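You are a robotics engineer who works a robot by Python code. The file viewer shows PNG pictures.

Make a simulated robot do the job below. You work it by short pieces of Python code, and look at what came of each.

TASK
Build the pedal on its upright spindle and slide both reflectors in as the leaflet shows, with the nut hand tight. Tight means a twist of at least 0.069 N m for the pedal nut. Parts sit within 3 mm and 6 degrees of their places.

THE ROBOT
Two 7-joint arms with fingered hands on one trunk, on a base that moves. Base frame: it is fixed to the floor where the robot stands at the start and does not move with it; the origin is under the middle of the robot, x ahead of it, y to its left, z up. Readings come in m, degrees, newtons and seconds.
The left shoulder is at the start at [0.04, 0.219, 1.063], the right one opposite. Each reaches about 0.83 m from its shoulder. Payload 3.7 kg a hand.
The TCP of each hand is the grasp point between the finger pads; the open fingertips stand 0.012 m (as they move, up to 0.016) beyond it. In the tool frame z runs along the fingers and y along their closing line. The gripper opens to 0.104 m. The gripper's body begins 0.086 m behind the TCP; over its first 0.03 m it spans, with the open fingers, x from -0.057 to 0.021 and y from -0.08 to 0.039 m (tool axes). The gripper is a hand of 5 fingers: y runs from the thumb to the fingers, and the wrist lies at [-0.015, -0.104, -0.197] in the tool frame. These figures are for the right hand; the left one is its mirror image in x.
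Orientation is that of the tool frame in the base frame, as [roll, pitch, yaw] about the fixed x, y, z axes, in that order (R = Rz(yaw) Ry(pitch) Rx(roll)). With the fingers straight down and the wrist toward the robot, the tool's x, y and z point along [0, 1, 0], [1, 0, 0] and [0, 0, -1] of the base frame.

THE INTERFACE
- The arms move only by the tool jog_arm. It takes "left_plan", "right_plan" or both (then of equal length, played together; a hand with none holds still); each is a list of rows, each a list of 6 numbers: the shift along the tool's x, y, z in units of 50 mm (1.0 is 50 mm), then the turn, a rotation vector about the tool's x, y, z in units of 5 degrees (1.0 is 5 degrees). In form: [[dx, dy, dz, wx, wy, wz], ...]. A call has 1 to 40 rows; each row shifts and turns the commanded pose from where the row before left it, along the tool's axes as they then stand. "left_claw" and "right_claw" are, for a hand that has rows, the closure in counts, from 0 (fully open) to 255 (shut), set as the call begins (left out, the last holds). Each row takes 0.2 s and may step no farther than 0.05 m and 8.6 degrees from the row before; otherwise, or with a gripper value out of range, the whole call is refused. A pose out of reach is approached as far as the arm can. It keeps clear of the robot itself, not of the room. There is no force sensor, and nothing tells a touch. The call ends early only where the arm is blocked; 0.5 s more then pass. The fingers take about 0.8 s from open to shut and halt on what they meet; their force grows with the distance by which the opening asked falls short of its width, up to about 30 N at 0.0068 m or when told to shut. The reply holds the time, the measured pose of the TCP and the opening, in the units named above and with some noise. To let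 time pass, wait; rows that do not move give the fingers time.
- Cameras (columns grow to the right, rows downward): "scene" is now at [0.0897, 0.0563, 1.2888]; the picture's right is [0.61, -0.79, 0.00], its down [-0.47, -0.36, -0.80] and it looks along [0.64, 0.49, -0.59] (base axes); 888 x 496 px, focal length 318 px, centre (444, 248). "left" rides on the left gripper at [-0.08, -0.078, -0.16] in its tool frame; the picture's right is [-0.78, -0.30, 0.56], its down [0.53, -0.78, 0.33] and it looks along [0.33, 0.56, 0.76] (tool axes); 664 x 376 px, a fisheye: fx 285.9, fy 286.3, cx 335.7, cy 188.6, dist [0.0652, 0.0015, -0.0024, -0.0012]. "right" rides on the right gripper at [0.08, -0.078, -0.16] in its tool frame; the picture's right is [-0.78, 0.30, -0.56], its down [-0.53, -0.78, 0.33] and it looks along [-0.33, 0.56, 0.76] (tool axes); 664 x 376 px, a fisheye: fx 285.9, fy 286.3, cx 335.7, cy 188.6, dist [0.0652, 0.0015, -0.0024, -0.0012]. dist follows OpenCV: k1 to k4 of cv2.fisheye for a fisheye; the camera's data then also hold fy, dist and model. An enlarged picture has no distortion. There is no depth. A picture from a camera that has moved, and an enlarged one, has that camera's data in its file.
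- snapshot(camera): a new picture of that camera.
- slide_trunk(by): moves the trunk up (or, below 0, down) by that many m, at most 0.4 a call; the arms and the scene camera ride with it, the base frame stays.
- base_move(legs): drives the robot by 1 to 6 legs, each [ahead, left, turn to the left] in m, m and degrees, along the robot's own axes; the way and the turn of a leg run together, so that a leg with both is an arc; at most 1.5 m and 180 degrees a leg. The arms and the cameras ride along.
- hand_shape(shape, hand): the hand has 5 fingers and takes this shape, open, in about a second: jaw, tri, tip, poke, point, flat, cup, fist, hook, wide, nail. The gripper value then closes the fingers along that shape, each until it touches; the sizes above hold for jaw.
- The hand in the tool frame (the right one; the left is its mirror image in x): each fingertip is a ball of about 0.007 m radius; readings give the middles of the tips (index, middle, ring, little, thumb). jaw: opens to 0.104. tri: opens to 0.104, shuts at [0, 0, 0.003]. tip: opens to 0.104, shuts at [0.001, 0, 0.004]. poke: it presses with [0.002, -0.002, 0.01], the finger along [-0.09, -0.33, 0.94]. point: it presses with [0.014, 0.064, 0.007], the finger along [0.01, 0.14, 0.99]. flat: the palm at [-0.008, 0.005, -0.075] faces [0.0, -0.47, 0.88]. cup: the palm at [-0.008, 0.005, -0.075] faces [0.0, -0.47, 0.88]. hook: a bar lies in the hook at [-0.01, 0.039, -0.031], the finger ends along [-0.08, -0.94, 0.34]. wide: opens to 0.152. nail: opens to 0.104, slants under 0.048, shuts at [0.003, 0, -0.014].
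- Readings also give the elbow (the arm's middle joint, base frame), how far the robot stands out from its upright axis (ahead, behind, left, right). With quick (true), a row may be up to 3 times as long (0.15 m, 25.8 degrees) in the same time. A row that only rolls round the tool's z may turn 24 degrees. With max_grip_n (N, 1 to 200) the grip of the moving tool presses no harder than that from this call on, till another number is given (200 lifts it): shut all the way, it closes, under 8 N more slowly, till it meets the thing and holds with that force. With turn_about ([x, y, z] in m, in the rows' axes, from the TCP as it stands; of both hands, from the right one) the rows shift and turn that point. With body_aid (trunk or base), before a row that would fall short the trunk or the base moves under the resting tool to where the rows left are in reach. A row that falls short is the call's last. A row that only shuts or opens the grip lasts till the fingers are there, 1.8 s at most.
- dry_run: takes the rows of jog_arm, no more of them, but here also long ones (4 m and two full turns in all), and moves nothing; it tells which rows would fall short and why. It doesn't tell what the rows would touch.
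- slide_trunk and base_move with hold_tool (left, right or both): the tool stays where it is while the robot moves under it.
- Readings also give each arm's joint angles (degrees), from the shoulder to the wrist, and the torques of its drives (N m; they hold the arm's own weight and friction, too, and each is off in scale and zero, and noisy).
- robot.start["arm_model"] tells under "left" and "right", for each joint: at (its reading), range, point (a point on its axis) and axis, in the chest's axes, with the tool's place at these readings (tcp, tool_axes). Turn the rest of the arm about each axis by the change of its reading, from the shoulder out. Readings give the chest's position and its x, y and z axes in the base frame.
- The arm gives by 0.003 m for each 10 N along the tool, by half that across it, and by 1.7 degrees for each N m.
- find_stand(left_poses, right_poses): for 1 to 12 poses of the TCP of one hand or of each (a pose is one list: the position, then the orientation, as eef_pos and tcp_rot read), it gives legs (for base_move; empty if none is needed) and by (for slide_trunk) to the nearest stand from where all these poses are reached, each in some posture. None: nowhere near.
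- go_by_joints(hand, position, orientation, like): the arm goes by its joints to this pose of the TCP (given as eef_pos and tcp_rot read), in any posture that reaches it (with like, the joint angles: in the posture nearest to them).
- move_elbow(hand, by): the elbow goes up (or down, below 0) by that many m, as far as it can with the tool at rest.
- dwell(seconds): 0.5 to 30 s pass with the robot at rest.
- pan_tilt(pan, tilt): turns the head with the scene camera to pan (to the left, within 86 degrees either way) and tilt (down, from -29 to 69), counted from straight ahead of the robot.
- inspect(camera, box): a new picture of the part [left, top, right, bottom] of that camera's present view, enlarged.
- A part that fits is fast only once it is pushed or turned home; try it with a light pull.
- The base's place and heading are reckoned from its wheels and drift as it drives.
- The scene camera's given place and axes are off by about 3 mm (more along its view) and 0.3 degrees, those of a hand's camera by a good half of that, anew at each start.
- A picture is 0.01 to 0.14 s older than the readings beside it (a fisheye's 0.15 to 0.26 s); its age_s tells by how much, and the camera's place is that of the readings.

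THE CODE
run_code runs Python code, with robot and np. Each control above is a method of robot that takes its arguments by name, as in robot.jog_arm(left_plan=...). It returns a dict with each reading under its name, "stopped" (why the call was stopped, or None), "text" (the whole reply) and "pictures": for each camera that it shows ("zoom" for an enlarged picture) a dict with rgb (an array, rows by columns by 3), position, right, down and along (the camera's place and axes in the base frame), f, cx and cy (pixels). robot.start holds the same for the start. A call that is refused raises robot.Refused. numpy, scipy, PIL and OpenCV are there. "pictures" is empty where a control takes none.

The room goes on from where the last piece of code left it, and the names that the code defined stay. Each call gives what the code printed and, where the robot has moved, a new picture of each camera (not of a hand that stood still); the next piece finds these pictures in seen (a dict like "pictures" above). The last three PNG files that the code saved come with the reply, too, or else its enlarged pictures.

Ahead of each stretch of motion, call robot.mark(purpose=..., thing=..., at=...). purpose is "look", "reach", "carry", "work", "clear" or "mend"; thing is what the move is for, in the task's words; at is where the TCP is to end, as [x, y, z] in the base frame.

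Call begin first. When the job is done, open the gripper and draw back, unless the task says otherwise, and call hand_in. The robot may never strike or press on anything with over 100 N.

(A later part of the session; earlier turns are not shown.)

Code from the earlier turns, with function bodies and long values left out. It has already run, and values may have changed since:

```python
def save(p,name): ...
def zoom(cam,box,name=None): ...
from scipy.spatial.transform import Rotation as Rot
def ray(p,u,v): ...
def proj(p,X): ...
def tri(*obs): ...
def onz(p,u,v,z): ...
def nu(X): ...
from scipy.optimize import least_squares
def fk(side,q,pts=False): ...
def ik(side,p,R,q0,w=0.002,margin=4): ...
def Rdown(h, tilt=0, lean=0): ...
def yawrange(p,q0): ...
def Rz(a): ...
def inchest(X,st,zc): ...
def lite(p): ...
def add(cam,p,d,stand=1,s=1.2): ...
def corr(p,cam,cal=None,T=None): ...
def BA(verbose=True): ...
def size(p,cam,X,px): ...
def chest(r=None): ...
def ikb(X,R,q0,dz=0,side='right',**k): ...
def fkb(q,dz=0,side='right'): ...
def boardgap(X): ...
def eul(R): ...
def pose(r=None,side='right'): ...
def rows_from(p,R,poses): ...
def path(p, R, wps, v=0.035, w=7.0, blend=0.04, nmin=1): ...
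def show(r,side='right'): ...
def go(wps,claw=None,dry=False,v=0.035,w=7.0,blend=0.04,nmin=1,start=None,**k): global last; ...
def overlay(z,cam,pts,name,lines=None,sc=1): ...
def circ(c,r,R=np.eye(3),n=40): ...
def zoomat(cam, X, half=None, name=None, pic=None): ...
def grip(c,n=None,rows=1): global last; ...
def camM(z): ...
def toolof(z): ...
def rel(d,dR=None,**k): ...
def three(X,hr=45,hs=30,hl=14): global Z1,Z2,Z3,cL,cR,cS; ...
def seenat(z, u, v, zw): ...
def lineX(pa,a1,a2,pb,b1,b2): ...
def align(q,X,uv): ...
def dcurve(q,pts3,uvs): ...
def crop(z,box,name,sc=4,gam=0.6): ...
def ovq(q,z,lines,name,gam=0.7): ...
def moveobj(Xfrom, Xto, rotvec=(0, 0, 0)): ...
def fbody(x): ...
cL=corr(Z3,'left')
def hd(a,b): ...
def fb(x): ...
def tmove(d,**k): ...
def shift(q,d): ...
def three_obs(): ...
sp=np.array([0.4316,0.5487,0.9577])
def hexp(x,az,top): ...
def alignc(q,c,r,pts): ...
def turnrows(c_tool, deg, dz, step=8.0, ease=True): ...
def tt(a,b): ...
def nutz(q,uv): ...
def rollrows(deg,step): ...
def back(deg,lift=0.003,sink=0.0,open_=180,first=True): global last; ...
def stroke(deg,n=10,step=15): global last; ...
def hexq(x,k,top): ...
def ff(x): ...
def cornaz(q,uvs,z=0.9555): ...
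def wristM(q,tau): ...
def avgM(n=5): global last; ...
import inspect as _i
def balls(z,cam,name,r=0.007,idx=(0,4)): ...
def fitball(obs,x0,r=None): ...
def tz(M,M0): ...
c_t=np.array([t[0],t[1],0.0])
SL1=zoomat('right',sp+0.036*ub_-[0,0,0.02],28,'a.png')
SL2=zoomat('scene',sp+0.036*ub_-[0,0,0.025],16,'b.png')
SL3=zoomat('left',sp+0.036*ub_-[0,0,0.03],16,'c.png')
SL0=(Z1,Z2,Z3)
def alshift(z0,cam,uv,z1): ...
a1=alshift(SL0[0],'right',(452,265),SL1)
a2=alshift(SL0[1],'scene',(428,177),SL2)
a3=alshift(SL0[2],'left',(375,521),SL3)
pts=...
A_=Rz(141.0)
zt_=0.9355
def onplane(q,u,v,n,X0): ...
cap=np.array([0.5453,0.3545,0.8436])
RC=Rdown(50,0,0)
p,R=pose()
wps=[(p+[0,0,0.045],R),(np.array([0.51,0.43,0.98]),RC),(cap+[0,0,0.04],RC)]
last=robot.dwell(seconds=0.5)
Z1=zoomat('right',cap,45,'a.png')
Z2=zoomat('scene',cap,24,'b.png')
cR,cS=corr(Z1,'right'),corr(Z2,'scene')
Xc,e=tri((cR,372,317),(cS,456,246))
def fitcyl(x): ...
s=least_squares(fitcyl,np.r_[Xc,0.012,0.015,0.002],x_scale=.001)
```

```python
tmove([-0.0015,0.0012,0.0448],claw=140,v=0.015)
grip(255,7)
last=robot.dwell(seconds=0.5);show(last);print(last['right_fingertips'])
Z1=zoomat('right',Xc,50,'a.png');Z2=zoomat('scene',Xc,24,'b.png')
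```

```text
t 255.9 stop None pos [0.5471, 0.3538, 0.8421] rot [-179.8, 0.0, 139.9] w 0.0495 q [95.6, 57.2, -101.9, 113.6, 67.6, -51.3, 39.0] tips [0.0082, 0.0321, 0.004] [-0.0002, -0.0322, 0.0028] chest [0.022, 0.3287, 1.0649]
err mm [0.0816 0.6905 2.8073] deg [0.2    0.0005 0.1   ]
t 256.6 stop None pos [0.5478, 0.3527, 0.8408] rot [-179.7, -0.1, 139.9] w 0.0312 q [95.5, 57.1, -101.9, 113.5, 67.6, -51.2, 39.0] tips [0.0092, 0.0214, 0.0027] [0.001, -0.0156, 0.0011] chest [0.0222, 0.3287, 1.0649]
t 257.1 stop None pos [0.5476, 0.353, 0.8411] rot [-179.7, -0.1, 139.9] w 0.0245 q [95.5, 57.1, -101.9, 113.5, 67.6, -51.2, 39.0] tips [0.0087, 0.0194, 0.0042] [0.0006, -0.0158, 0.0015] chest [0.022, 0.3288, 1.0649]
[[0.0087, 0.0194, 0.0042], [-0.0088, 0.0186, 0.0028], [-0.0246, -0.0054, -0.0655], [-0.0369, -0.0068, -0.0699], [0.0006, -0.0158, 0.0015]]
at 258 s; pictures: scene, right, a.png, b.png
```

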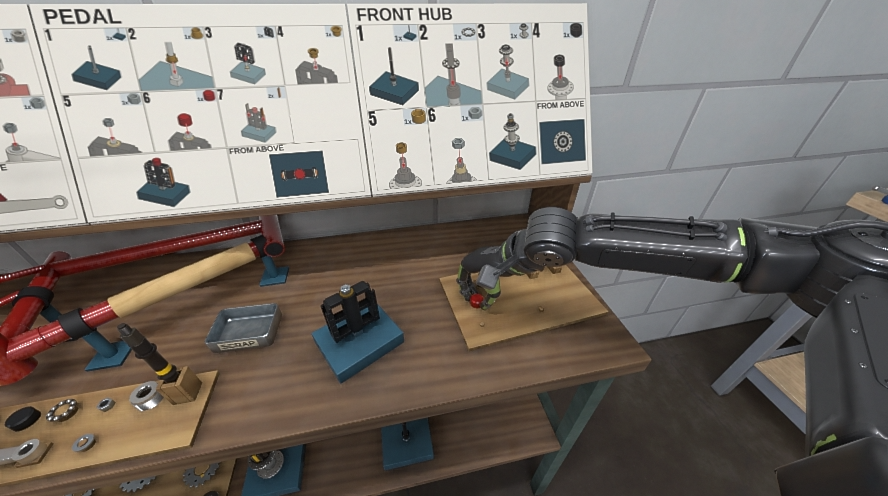

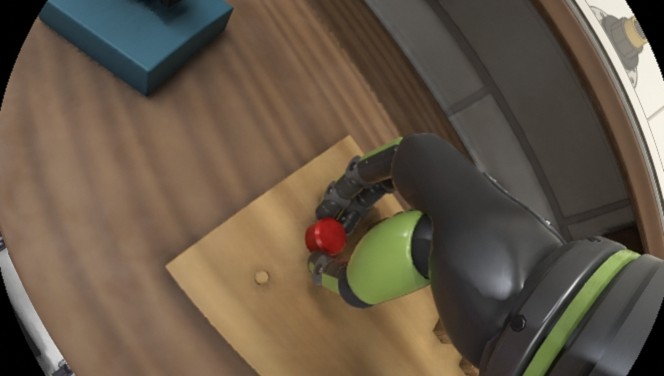

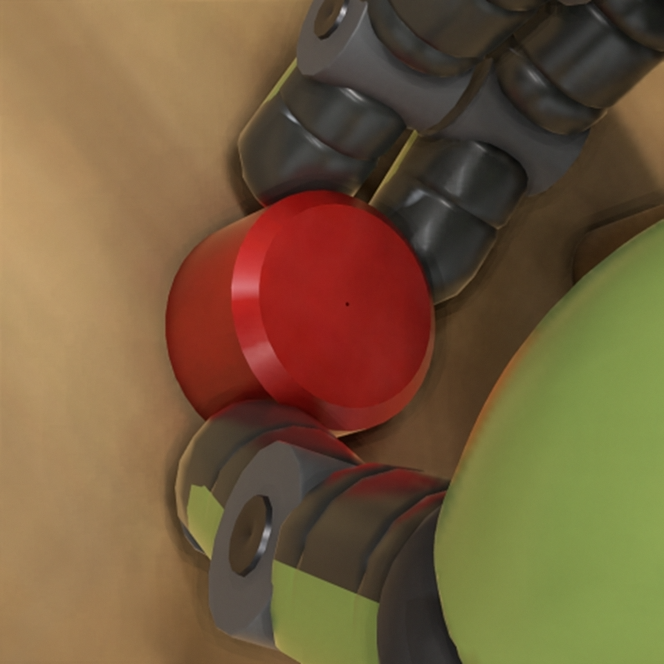

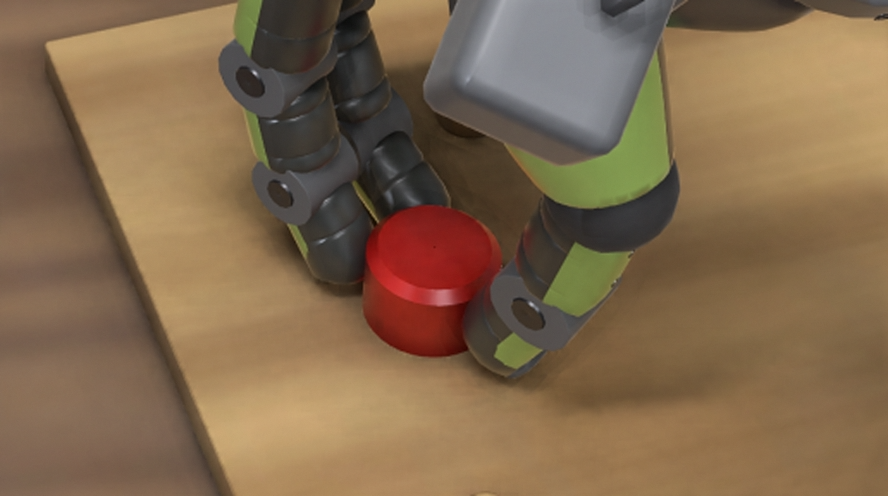

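```python
RS=Rdown(58,0,0);hov=np.array([0.4310,0.5475,0.982])
robot.mark(purpose='carry',thing='red cap',at=[0.431,0.5475,0.961])
p,R=pose()
go([(p+[0,0,0.035],R),(np.array([0.52,0.40,0.975]),Rdown(53)),(hov+[0.012,-0.02,0.015],RS),(hov,RS)],v=0.03)
last=robot.dwell(seconds=0.5);show(last);print(last['right_fingertips'])
three(sp+[0,0,0.008],50,30,18)
```

```text
t 260.9 stop None pos [0.4319, 0.5486, 0.9795] rot [-179.8, 0.0, 147.7] w 0.0227 q [112.5, 21.7, -94.3, 103.5, 82.4, -65.0, 53.4] tips [0.0098, 0.0188, 0.0036] [0.0013, -0.0156, 0.0018] chest [0.0225, 0.3287, 1.0591]
err mm [ 0.9  1.1 -2.5] deg [-0.2    -0.0005 -0.3   ]
t 261.4 stop None pos [0.4317, 0.5487, 0.9796] rot [-179.8, 0.1, 147.8] w 0.0227 q [112.5, 21.8, -94.3, 103.6, 82.3, -64.9, 53.4] tips [0.0098, 0.0188, 0.0036] [0.0013, -0.0156, 0.0018] chest [0.0224, 0.3287, 1.0591]
[[0.0098, 0.0188, 0.0036], [-0.0081, 0.0166, 0.0029], [-0.0267, -0.0047, -0.0656], [-0.0369, -0.0068, -0.0699], [0.0013, -0.0156, 0.0018]]
at 261 s; pictures: scene, right, a.png, b.png, c.png
```

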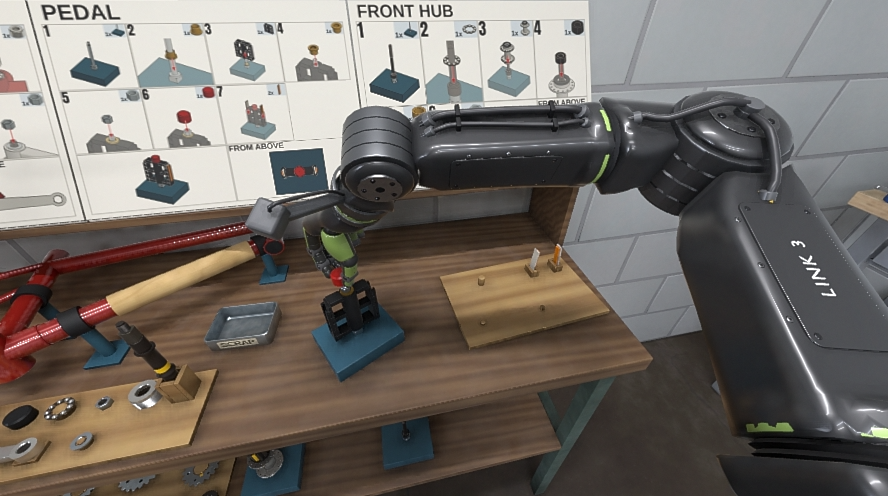

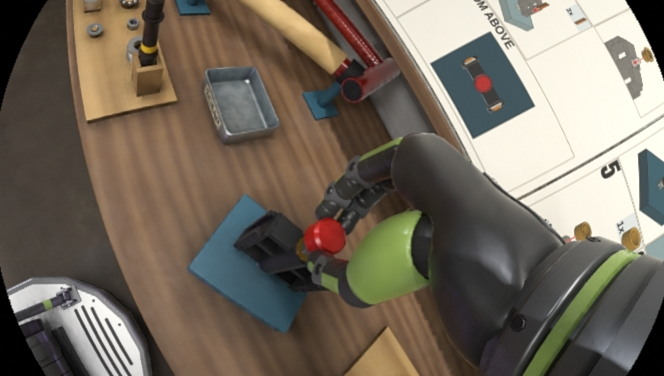

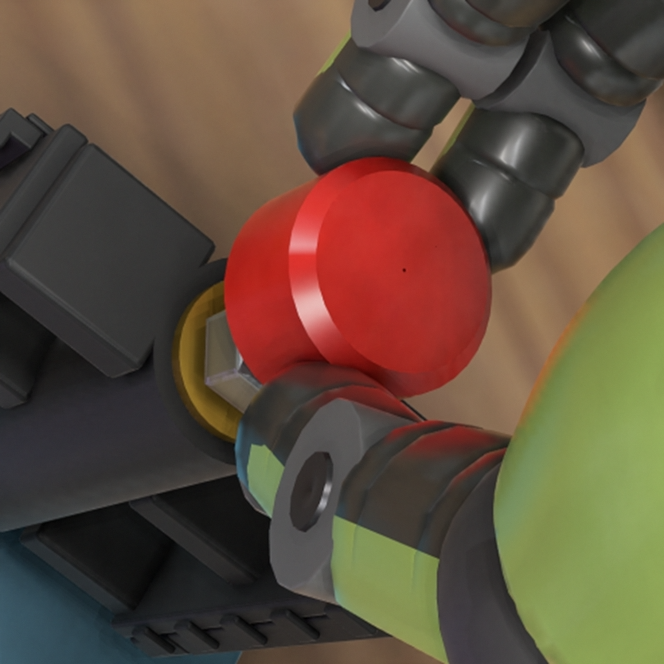

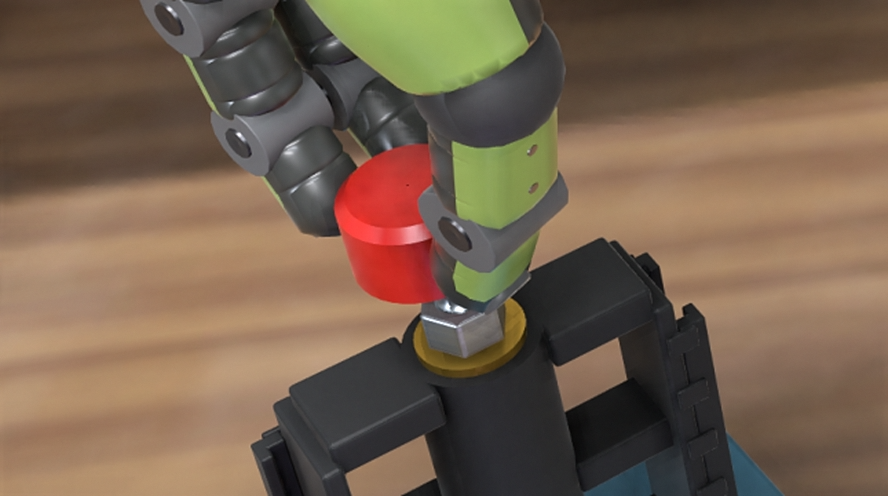

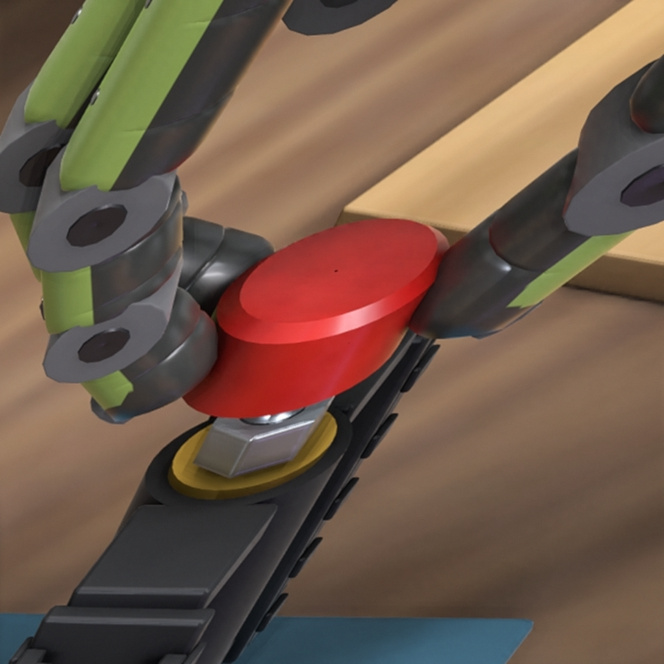

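```python
fb_=np.array([sp[0],sp[1],0.9455])
qR_=alignc(cR,fb_,0.0098,[(173,365),(178,330),(196,298),(180,402),(205,430),(230,442)])
qS_=alignc(cS,fb_,0.0098,[(416,348),(435,369),(468,378),(500,370),(522,346)])
qL_=alignc(cL,fb_,0.0098,[(167,478),(180,495),(215,499),(260,491),(305,468),(333,438)])
for a,b in((qR_,cR),(qS_,cS),(qL_,cL)):print((a['position']-b['position'])*1000)
def ring(x,dz,r):
    Rb=Rot.from_rotvec([x[3],x[4],0]).as_matrix();a=np.linspace(0,2*np.pi,121)
    return x[:3]+(np.c_[r*np.cos(a),r*np.sin(a),0*a-dz])@Rb.T
ob=[(qR_,(404,270),[(224,285),(230,335),(255,378),(240,232)],[(289,255),(296,315),(322,358),(310,190)]),
(qS_,(408,185),[(358,282),(380,298),(410,303),(435,300)],[(337,217),(355,238),(385,245),(420,241)]),
(qL_,(337,270),[(183,397),(205,413),(250,417),(300,411),(350,387)],[(217,322),(240,339),(290,342),(340,333),(400,305)])]
def f(x):
    o=[]
    for q,d,b,c in ob:
        o+=list(proj(q,x[:3])-d)+list(dcurve(q,ring(x,x[5],x[7]),b))+list(dcurve(q,ring(x,x[6],x[7]),c))
    return np.array(o)
s=least_squares(f,np.r_[sp+[0,0,0.022],0,0,0.016,0.002,0.0125],x_scale=[.001]*3+[.02]*2+[.001]*3);x=s.x
cb=ring(x,x[5],0)[0];print('top',(x[:3]-sp)*1000,'bottom',(cb-sp)*1000,'tilt',np.degrees(x[3:5]),x[5:]*1000,np.abs(s.fun).max())
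capfit=x
```

```text
[0.1755 1.1077 0.5534]
[0.057  0.6528 0.2085]
[-1.6394  1.2037  0.0179]
top [-2.3047  3.1491 26.5957] bottom [-2.004   3.0542 10.6625] tilt [-0.3413 -1.0814] [15.9364  1.8901 12.6229] 2.882568367408979
at 261 s; pictures: none, as the robot has not moved
```

```python
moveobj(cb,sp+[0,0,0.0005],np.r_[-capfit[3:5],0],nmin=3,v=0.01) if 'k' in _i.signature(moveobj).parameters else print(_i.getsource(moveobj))
last=robot.dwell(seconds=0.5);show(last)
three(sp+[0,0,0.003],50,30,18)
```

```text
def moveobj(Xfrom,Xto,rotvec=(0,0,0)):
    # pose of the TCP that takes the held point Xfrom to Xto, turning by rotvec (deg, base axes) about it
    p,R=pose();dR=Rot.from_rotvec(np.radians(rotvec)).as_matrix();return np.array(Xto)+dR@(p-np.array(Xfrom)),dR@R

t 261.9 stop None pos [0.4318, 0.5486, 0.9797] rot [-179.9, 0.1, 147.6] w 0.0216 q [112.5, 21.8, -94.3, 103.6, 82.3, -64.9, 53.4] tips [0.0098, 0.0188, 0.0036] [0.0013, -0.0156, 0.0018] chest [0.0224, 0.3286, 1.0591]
at 262 s; pictures: scene, a.png, b.png, c.png
```

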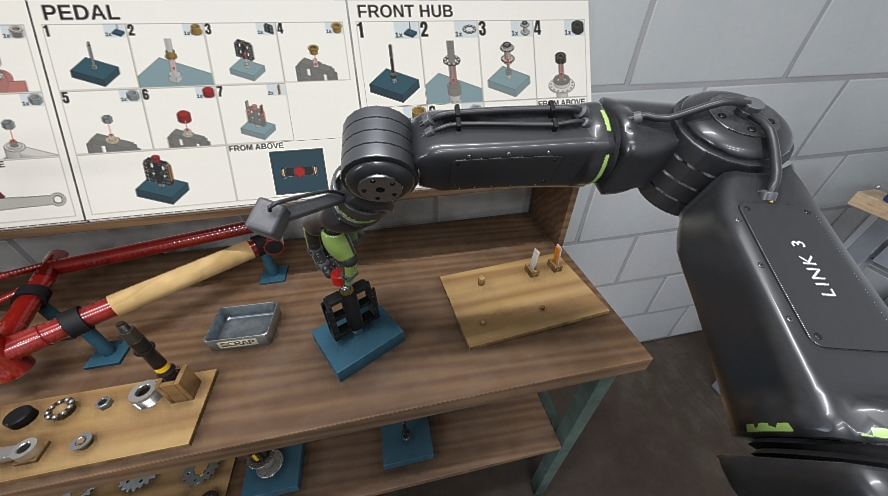

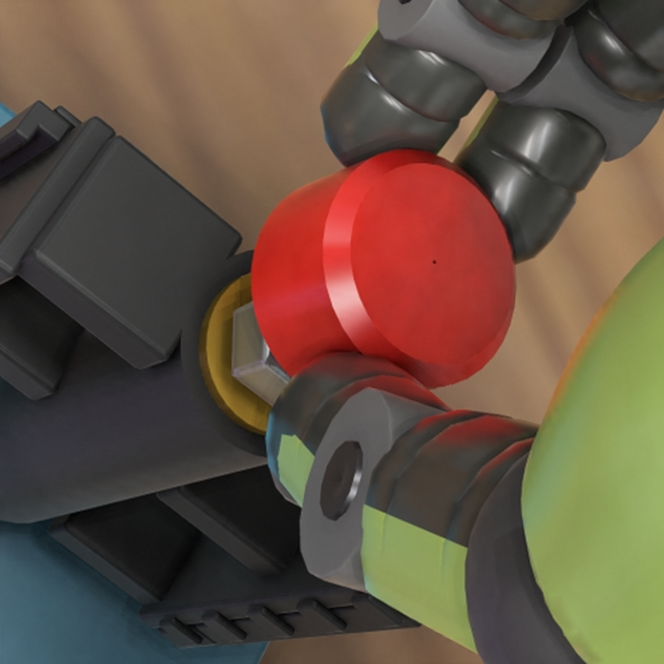

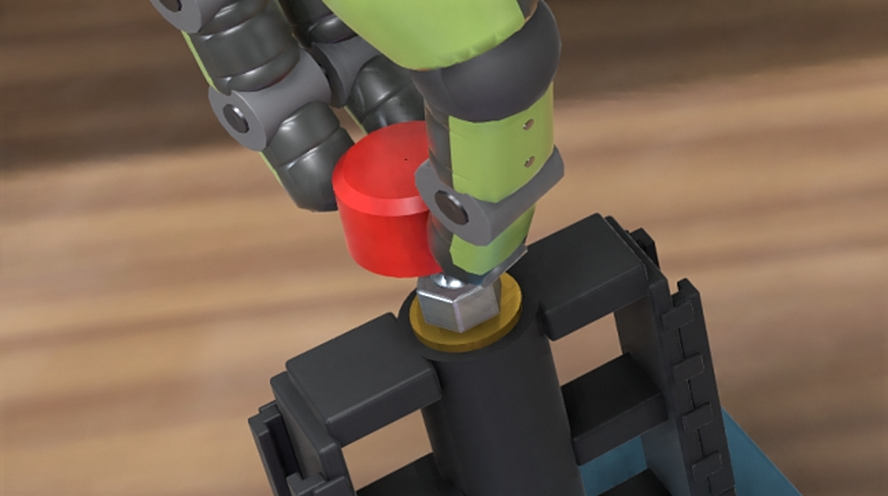

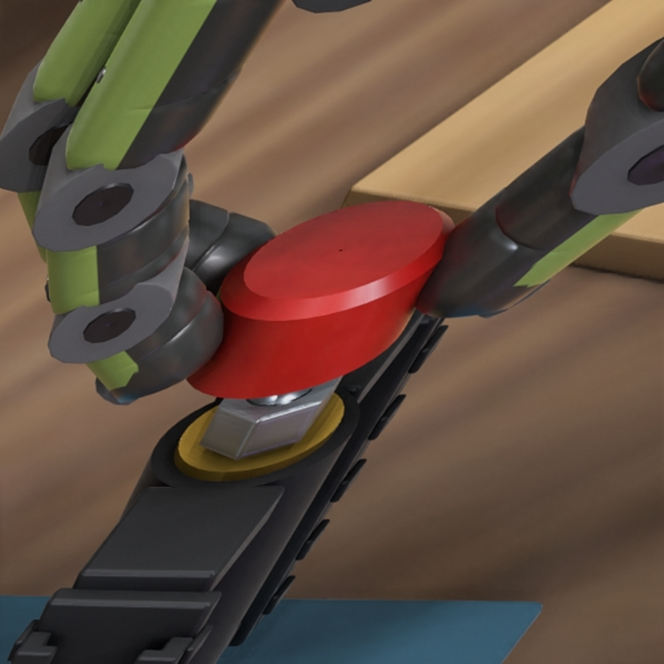

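```python
go([moveobj(cb,sp+[0,0,0.0005],np.degrees(np.r_[-capfit[3:5],0]))],nmin=3,v=0.01)
last=robot.dwell(seconds=0.5);show(last)
three(sp+[0,0,0.003],50,30,18)
```

```text
t 262.8 stop None pos [0.4323, 0.5447, 0.9693] rot [-179.5, -1.0, 148.0] w 0.0216 q [111.0, 23.0, -94.5, 104.1, 82.1, -63.7, 52.6] tips [0.0098, 0.0188, 0.0036] [0.0013, -0.0156, 0.0018] chest [0.0225, 0.3286, 1.0591]
err mm [-1.7174 -0.7784 -0.1749] deg [-0.1157 -0.0009  0.4022]
t 263.3 stop None pos [0.4321, 0.5448, 0.9694] rot [-179.5, -1.0, 148.0] w 0.0219 q [111.0, 23.0, -94.5, 104.1, 82.0, -63.7, 52.6] tips [0.0098, 0.0188, 0.0036] [0.0013, -0.0156, 0.0018] chest [0.0224, 0.3286, 1.0591]
at 263 s; pictures: scene, right, a.png, b.png, c.png
```

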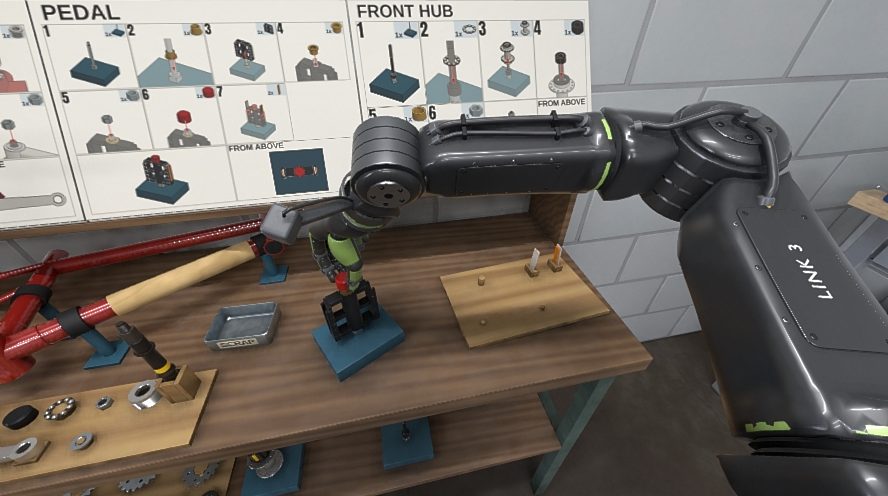

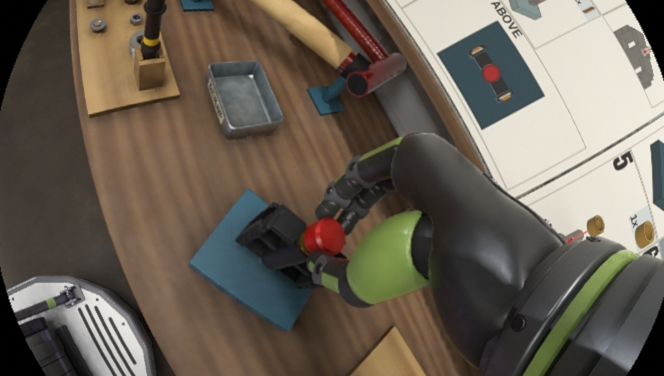

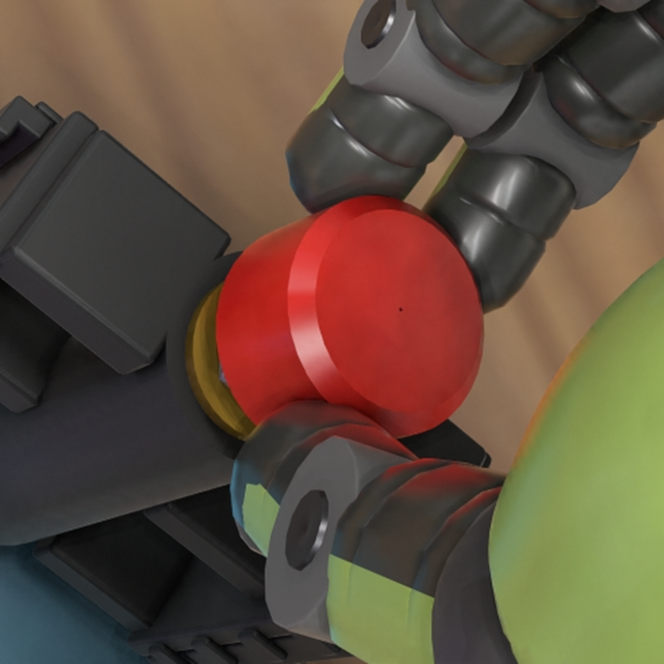

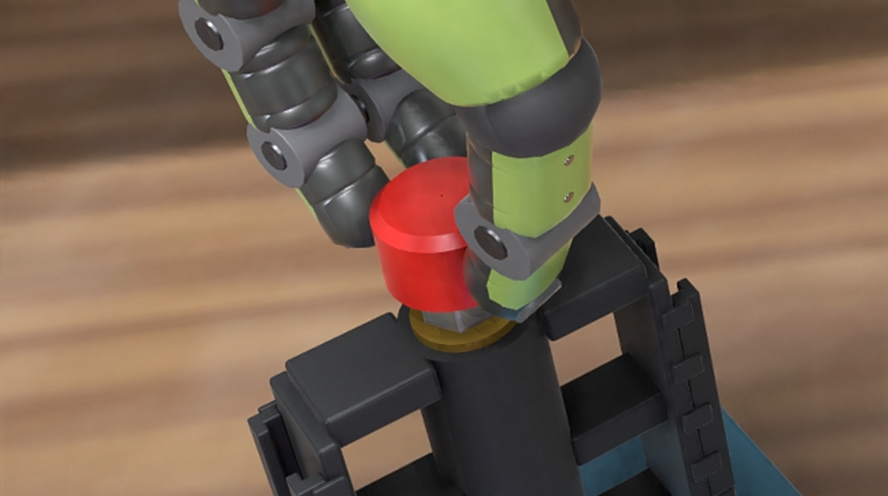

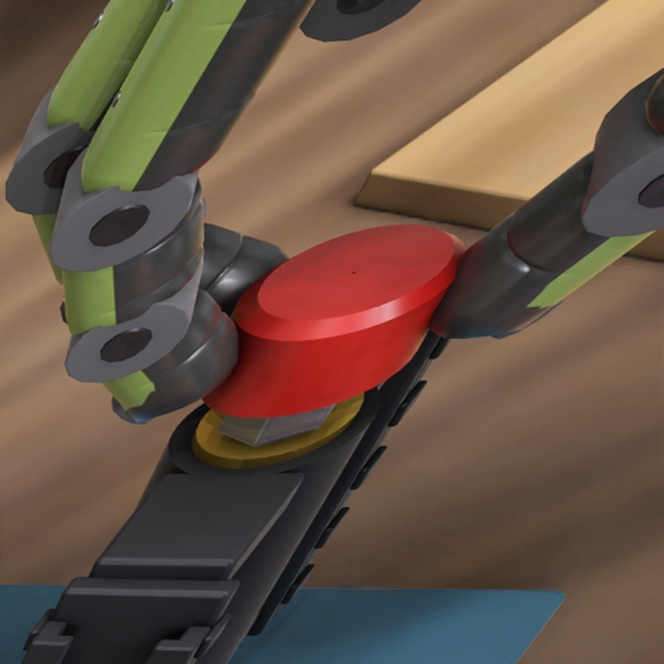

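```python
qR_=alignc(cR,fb_,0.0098,[(185,355),(190,322),(208,293),(193,392),(215,423),(243,439)])
qS_=alignc(cS,fb_,0.0098,[(412,325),(430,343),(464,352),(495,344)])
qL_=alignc(cL,fb_,0.0098,[(191,446),(204,463),(240,468),(285,460),(330,437),(357,409)])
for a,b in((qR_,cR),(qS_,cS),(qL_,cL)):print((a['position']-b['position'])*1000)
ob=[(qR_,(400,309),[(216,325),(222,372),(250,420),(232,268)],[(287,295),(294,355),(320,397),(308,230)]),
(qS_,(442,196),[(390,290),(412,306),(442,311),(468,308)],[(370,227),(388,247),(418,253),(452,250)]),
(qL_,(354,272),[(203,398),(222,413),(268,417),(318,411),(370,388)],[(234,322),(256,339),(305,342),(355,333),(415,307)])]
s=least_squares(f,np.r_[sp+[0,0,0.016],0,0,0.016,0.002,0.0125],x_scale=[.001]*3+[.02]*2+[.001]*3);x=s.x
cb=ring(x,x[5],0)[0];print('top',(x[:3]-sp)*1000,'bottom',(cb-sp)*1000,'tilt',np.degrees(x[3:5]),x[5:]*1000,np.abs(s.fun).max())
```

```text
[0.5865 0.8567 0.7561]
[0.0307 0.7919 0.2045]
[-1.6053  1.1822  0.0197]
top [ 0.7306 -0.3975 15.9994] bottom [-0.0034 -0.4206  0.077 ] tilt [-0.0833  2.6394] [15.9394  2.1245 12.5391] 2.8381238387229577
at 263 s; pictures: none, as the robot has not moved
```

```python
robot.mark(purpose='work',thing='red cap',at=[0.432,0.545,0.955])
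p,R=pose()
go([(p+[0,0.0003,-0.0145],R)],claw=255,max_grip_n=14,v=0.004)
M3=avgM(2);show(last);print(last['right_fingertips'])
three(sp+[0,0,-0.003],50,30,18)
```

```text
t 264.6 stop None pos [0.4317, 0.5453, 0.957] rot [-179.7, -1.0, 148.3] w 0.0193 q [109.7, 23.0, -95.3, 104.7, 80.0, -62.8, 53.7] tips [0.0082, 0.0178, 0.0043] [0.0015, -0.0141, 0.002] chest [0.0221, 0.3284, 1.0592]
err mm [-0.4  0.2  2.1] deg [0.1948 0.0021 0.2999]
M [-0.4578 -0.0118  0.0277] line [ 0.002 -0.026] -0.012
t 265.6 stop None pos [0.4316, 0.5453, 0.957] rot [-179.7, -1.0, 148.3] w 0.0193 q [109.7, 23.0, -95.3, 104.8, 80.0, -62.8, 53.7] tips [0.0082, 0.0178, 0.0043] [0.0015, -0.0141, 0.002] chest [0.0221, 0.3283, 1.0591]
[[0.0082, 0.0178, 0.0043], [-0.0091, 0.0168, 0.0037], [-0.0251, -0.0046, -0.0658], [-0.0377, -0.0065, -0.071], [0.0015, -0.0141, 0.002]]
at 266 s; pictures: scene, right, a.png, b.png, c.png
```

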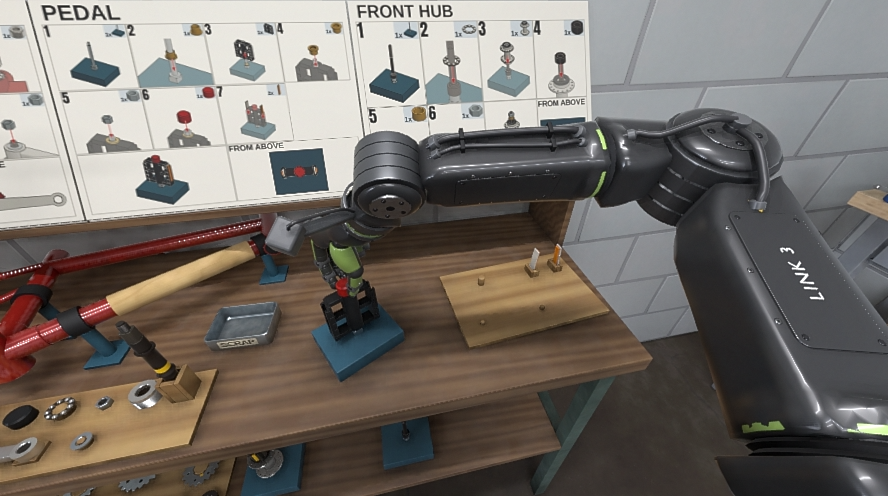

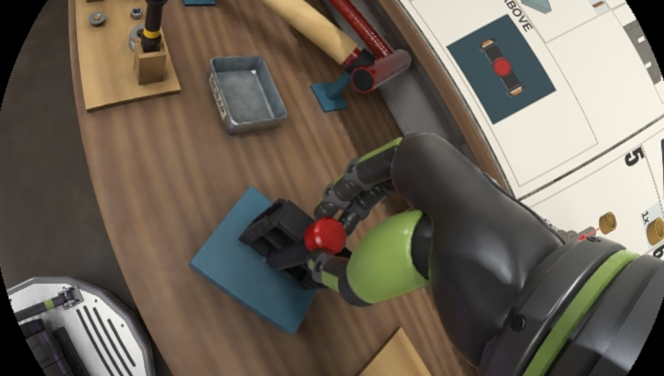

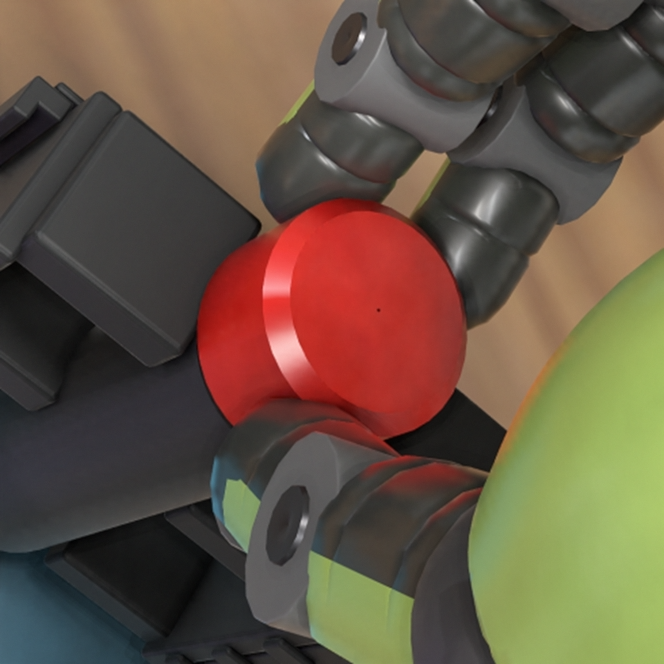

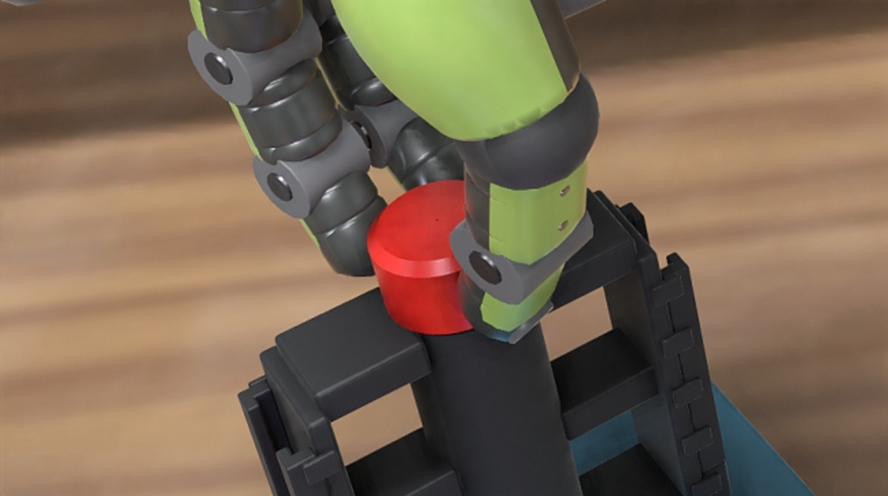

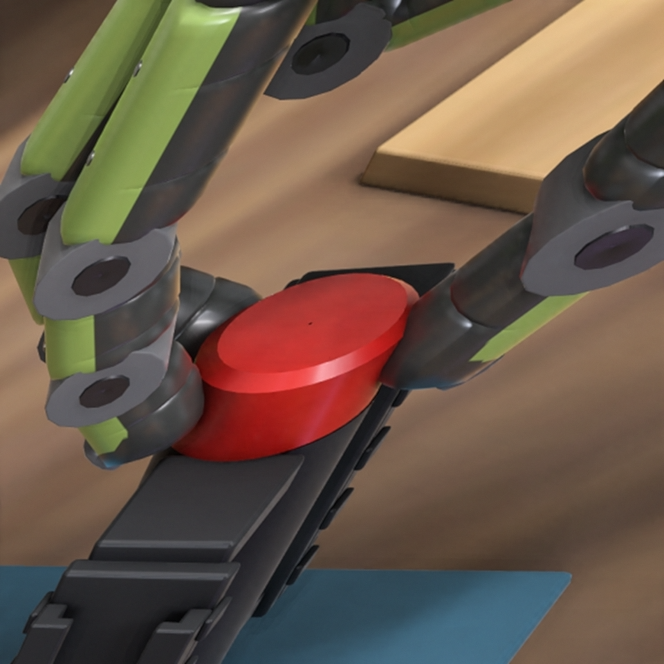

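```python
def sh(q,d):
    q=dict(q);q['position']=q['position']+np.array(d)/1000;return q
print(tri((sh(cR,[0.5,0.9,0.7]),378,310),(sh(cS,[0,0.8,0.2]),437,219),(sh(cL,[-1.6,1.2,0]),310,324)))
tmove([0,0,0.006],nmin=3,claw=255,max_grip_n=20)
M3=avgM(2);show(last);print(last['right_fingertips'])
three(sp+[0,0,-0.003],50,30,18)
```

```text
(array([0.4324, 0.5499, 0.9619]), array([0.6909, 0.3263, 0.4918]))
t 266.5 stop None pos [0.4329, 0.5466, 0.9565] rot [179.8, -1.0, 148.3] w 0.0187 q [109.4, 23.1, -95.4, 105.1, 79.1, -62.5, 54.2] tips [0.0079, 0.0188, 0.0038] [0.0015, -0.0141, 0.002] chest [0.0205, 0.328, 1.0598]
err mm [1.4056 1.2717 5.499 ] deg [ 0.5  0.  -0. ]
M [ 0.3891 -0.1093  0.0135] line [-0.016 -0.009] -0.013
t 267.5 stop None pos [0.4329, 0.5466, 0.9565] rot [179.7, -1.0, 148.3] w 0.0186 q [109.4, 23.1, -95.3, 105.1, 79.1, -62.5, 54.2] tips [0.0079, 0.0188, 0.0038] [0.0015, -0.0141, 0.002] chest [0.0205, 0.3281, 1.0598]
[[0.0079, 0.0188, 0.0038], [-0.0081, 0.0162, 0.0036], [-0.0251, -0.0046, -0.0658], [-0.0377, -0.0065, -0.071], [0.0015, -0.0141, 0.002]]
at 267 s; pictures: scene, a.png, b.png, c.png
```

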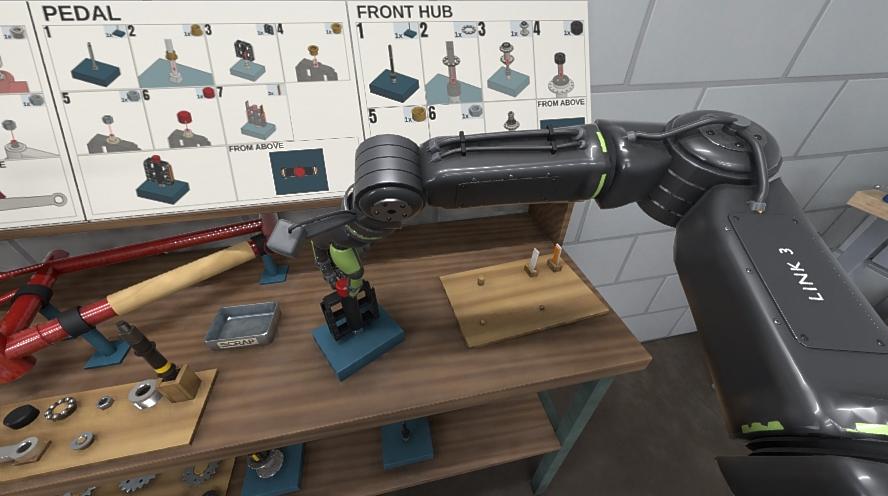

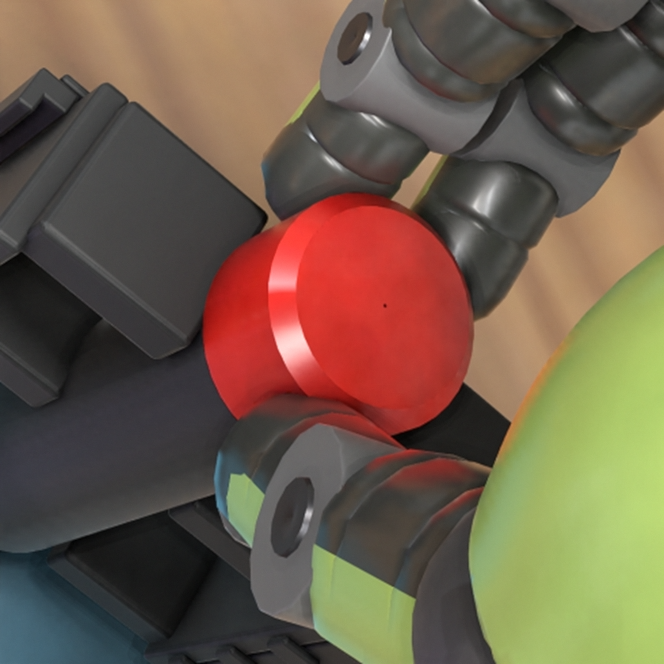

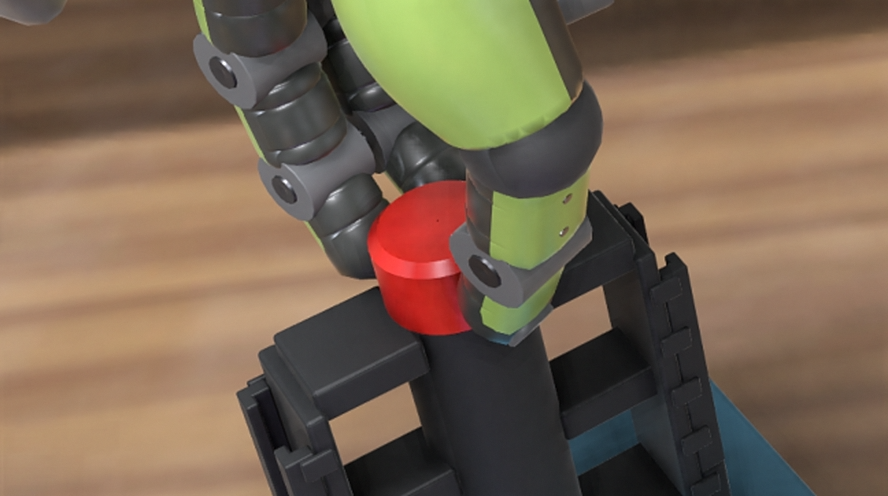

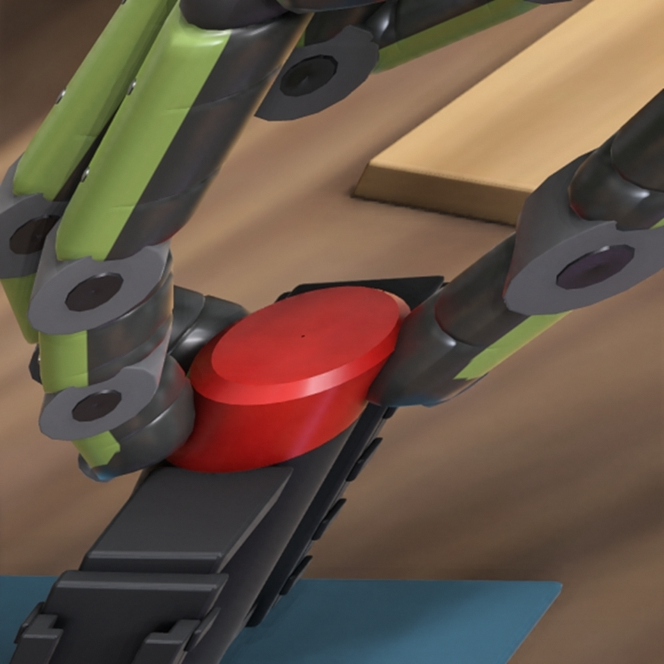

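```python
last=robot.jog_arm(right_plan=[[0,0,-0.09,0,0,0],[0,0,-0.095,0,0,0]],right_claw=255,max_grip_n=6);show(last)
M4=avgM(3);show(last);print(last['right_fingertips'])
three(sp+[0,0,-0.003],50,30,18)
```

```text
t 268.3 stop None pos [0.432, 0.5464, 0.9567] rot [-179.5, -1.0, 148.1] w 0.0195 q [109.6, 22.8, -95.0, 104.6, 80.1, -63.2, 53.6] tips [0.0079, 0.0188, 0.0038] [0.0, -0.0155, 0.0025] chest [0.0211, 0.329, 1.0588]
M [-0.7739  0.0244  0.0401] line [ 0.024 -0.026 -0.014] -0.005
t 269.9 stop None pos [0.4321, 0.5463, 0.957] rot [-179.6, -1.0, 148.2] w 0.0188 q [109.6, 22.8, -95.0, 104.6, 80.2, -63.2, 53.5] tips [0.009, 0.0187, 0.0045] [0.0, -0.0155, 0.0025] chest [0.0211, 0.3289, 1.0588]
[[0.009, 0.0187, 0.0045], [-0.0098, 0.0167, 0.0039], [-0.0251, -0.0046, -0.0658], [-0.0377, -0.0065, -0.071], [0.0, -0.0155, 0.0025]]
at 270 s; pictures: scene, a.png, b.png, c.png
```

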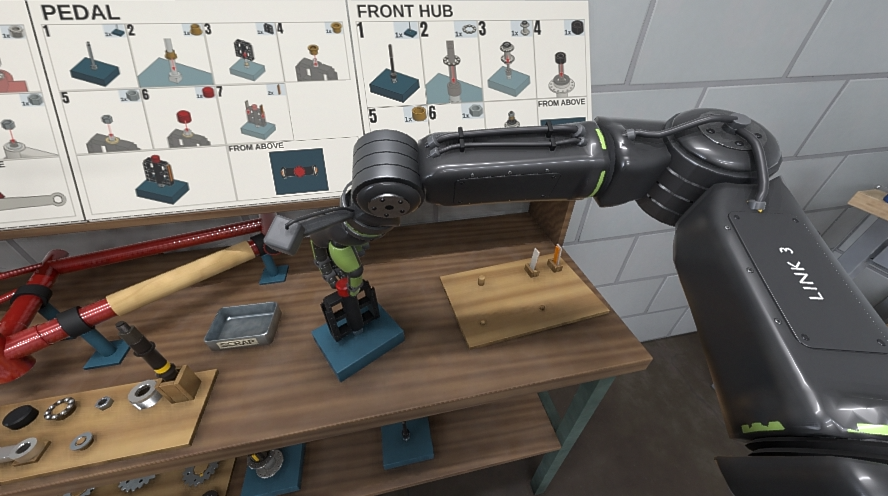

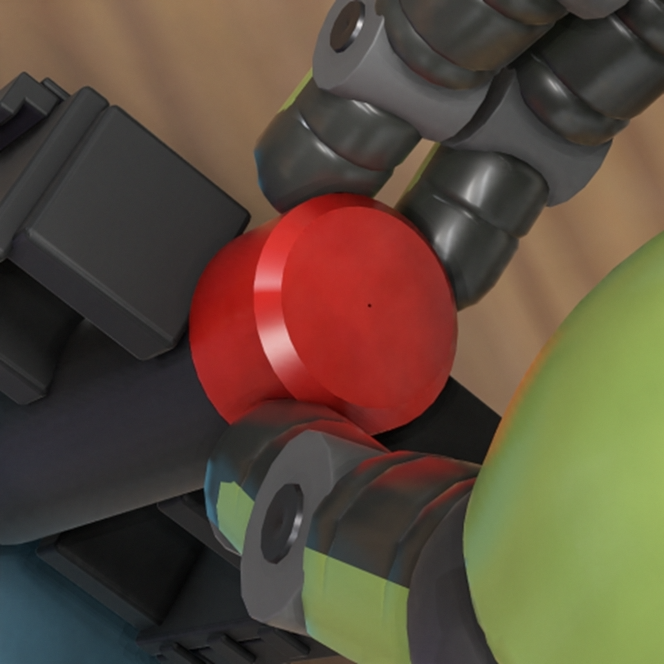

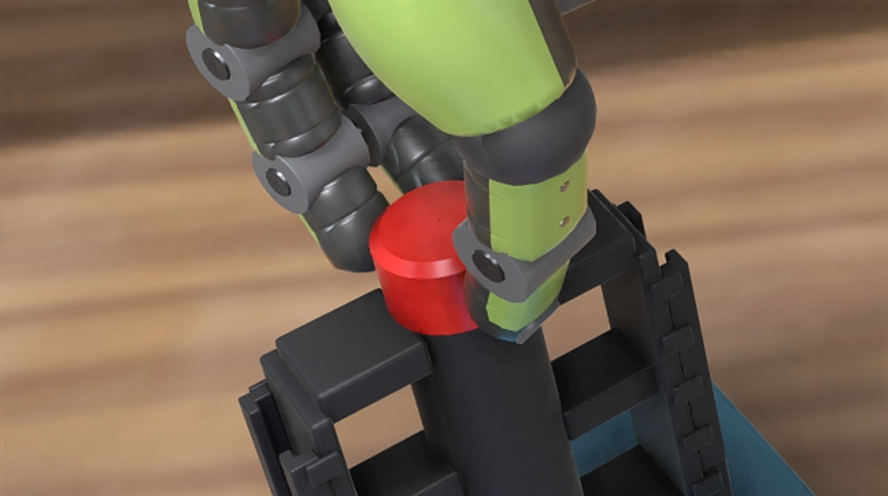

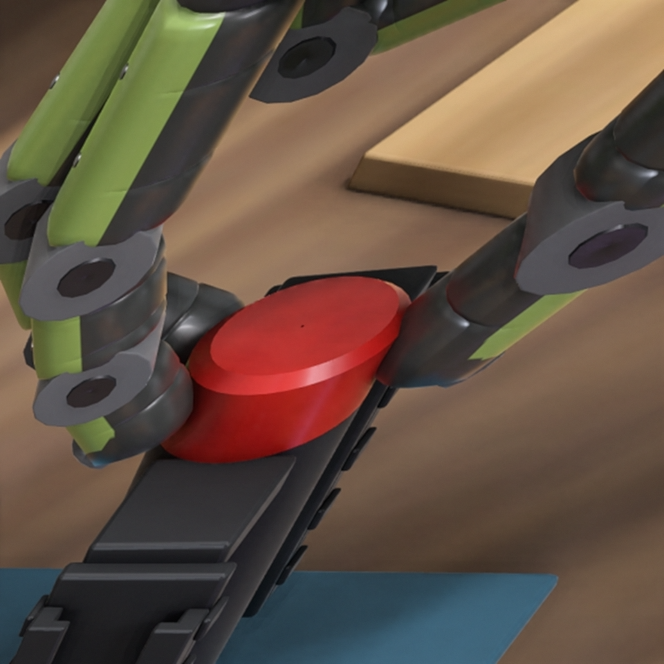

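```python
last=robot.jog_arm(right_plan=[[0,0,-0.05,0,0,0]]);show(last)
M4=avgM(3);show(last);print(last['right_fingertips'])
three(sp+[0,0,-0.003],50,30,18)
```

```text
t 270.3 stop None pos [0.4334, 0.5457, 0.958] rot [-179.6, -1.0, 148.2] w 0.0187 q [109.7, 22.9, -94.9, 104.5, 80.4, -63.4, 53.3] tips [0.009, 0.0187, 0.0045] [0.0, -0.0155, 0.0025] chest [0.0212, 0.3291, 1.0588]
M [-1.2941 -0.0431  0.0951] line [-0.022 -0.025 -0.023] -0.023
t 271.8 stop None pos [0.4334, 0.5459, 0.9582] rot [-179.6, -1.0, 148.2] w 0.0187 q [109.7, 22.9, -94.9, 104.5, 80.4, -63.3, 53.3] tips [0.009, 0.0187, 0.0045] [0.0009, -0.0149, 0.003] chest [0.0212, 0.3289, 1.0588]
[[0.009, 0.0187, 0.0045], [-0.0098, 0.0167, 0.0039], [-0.0251, -0.0046, -0.0658], [-0.0377, -0.0065, -0.071], [0.0009, -0.0149, 0.003]]
at 272 s; pictures: scene, a.png, b.png, c.png
```

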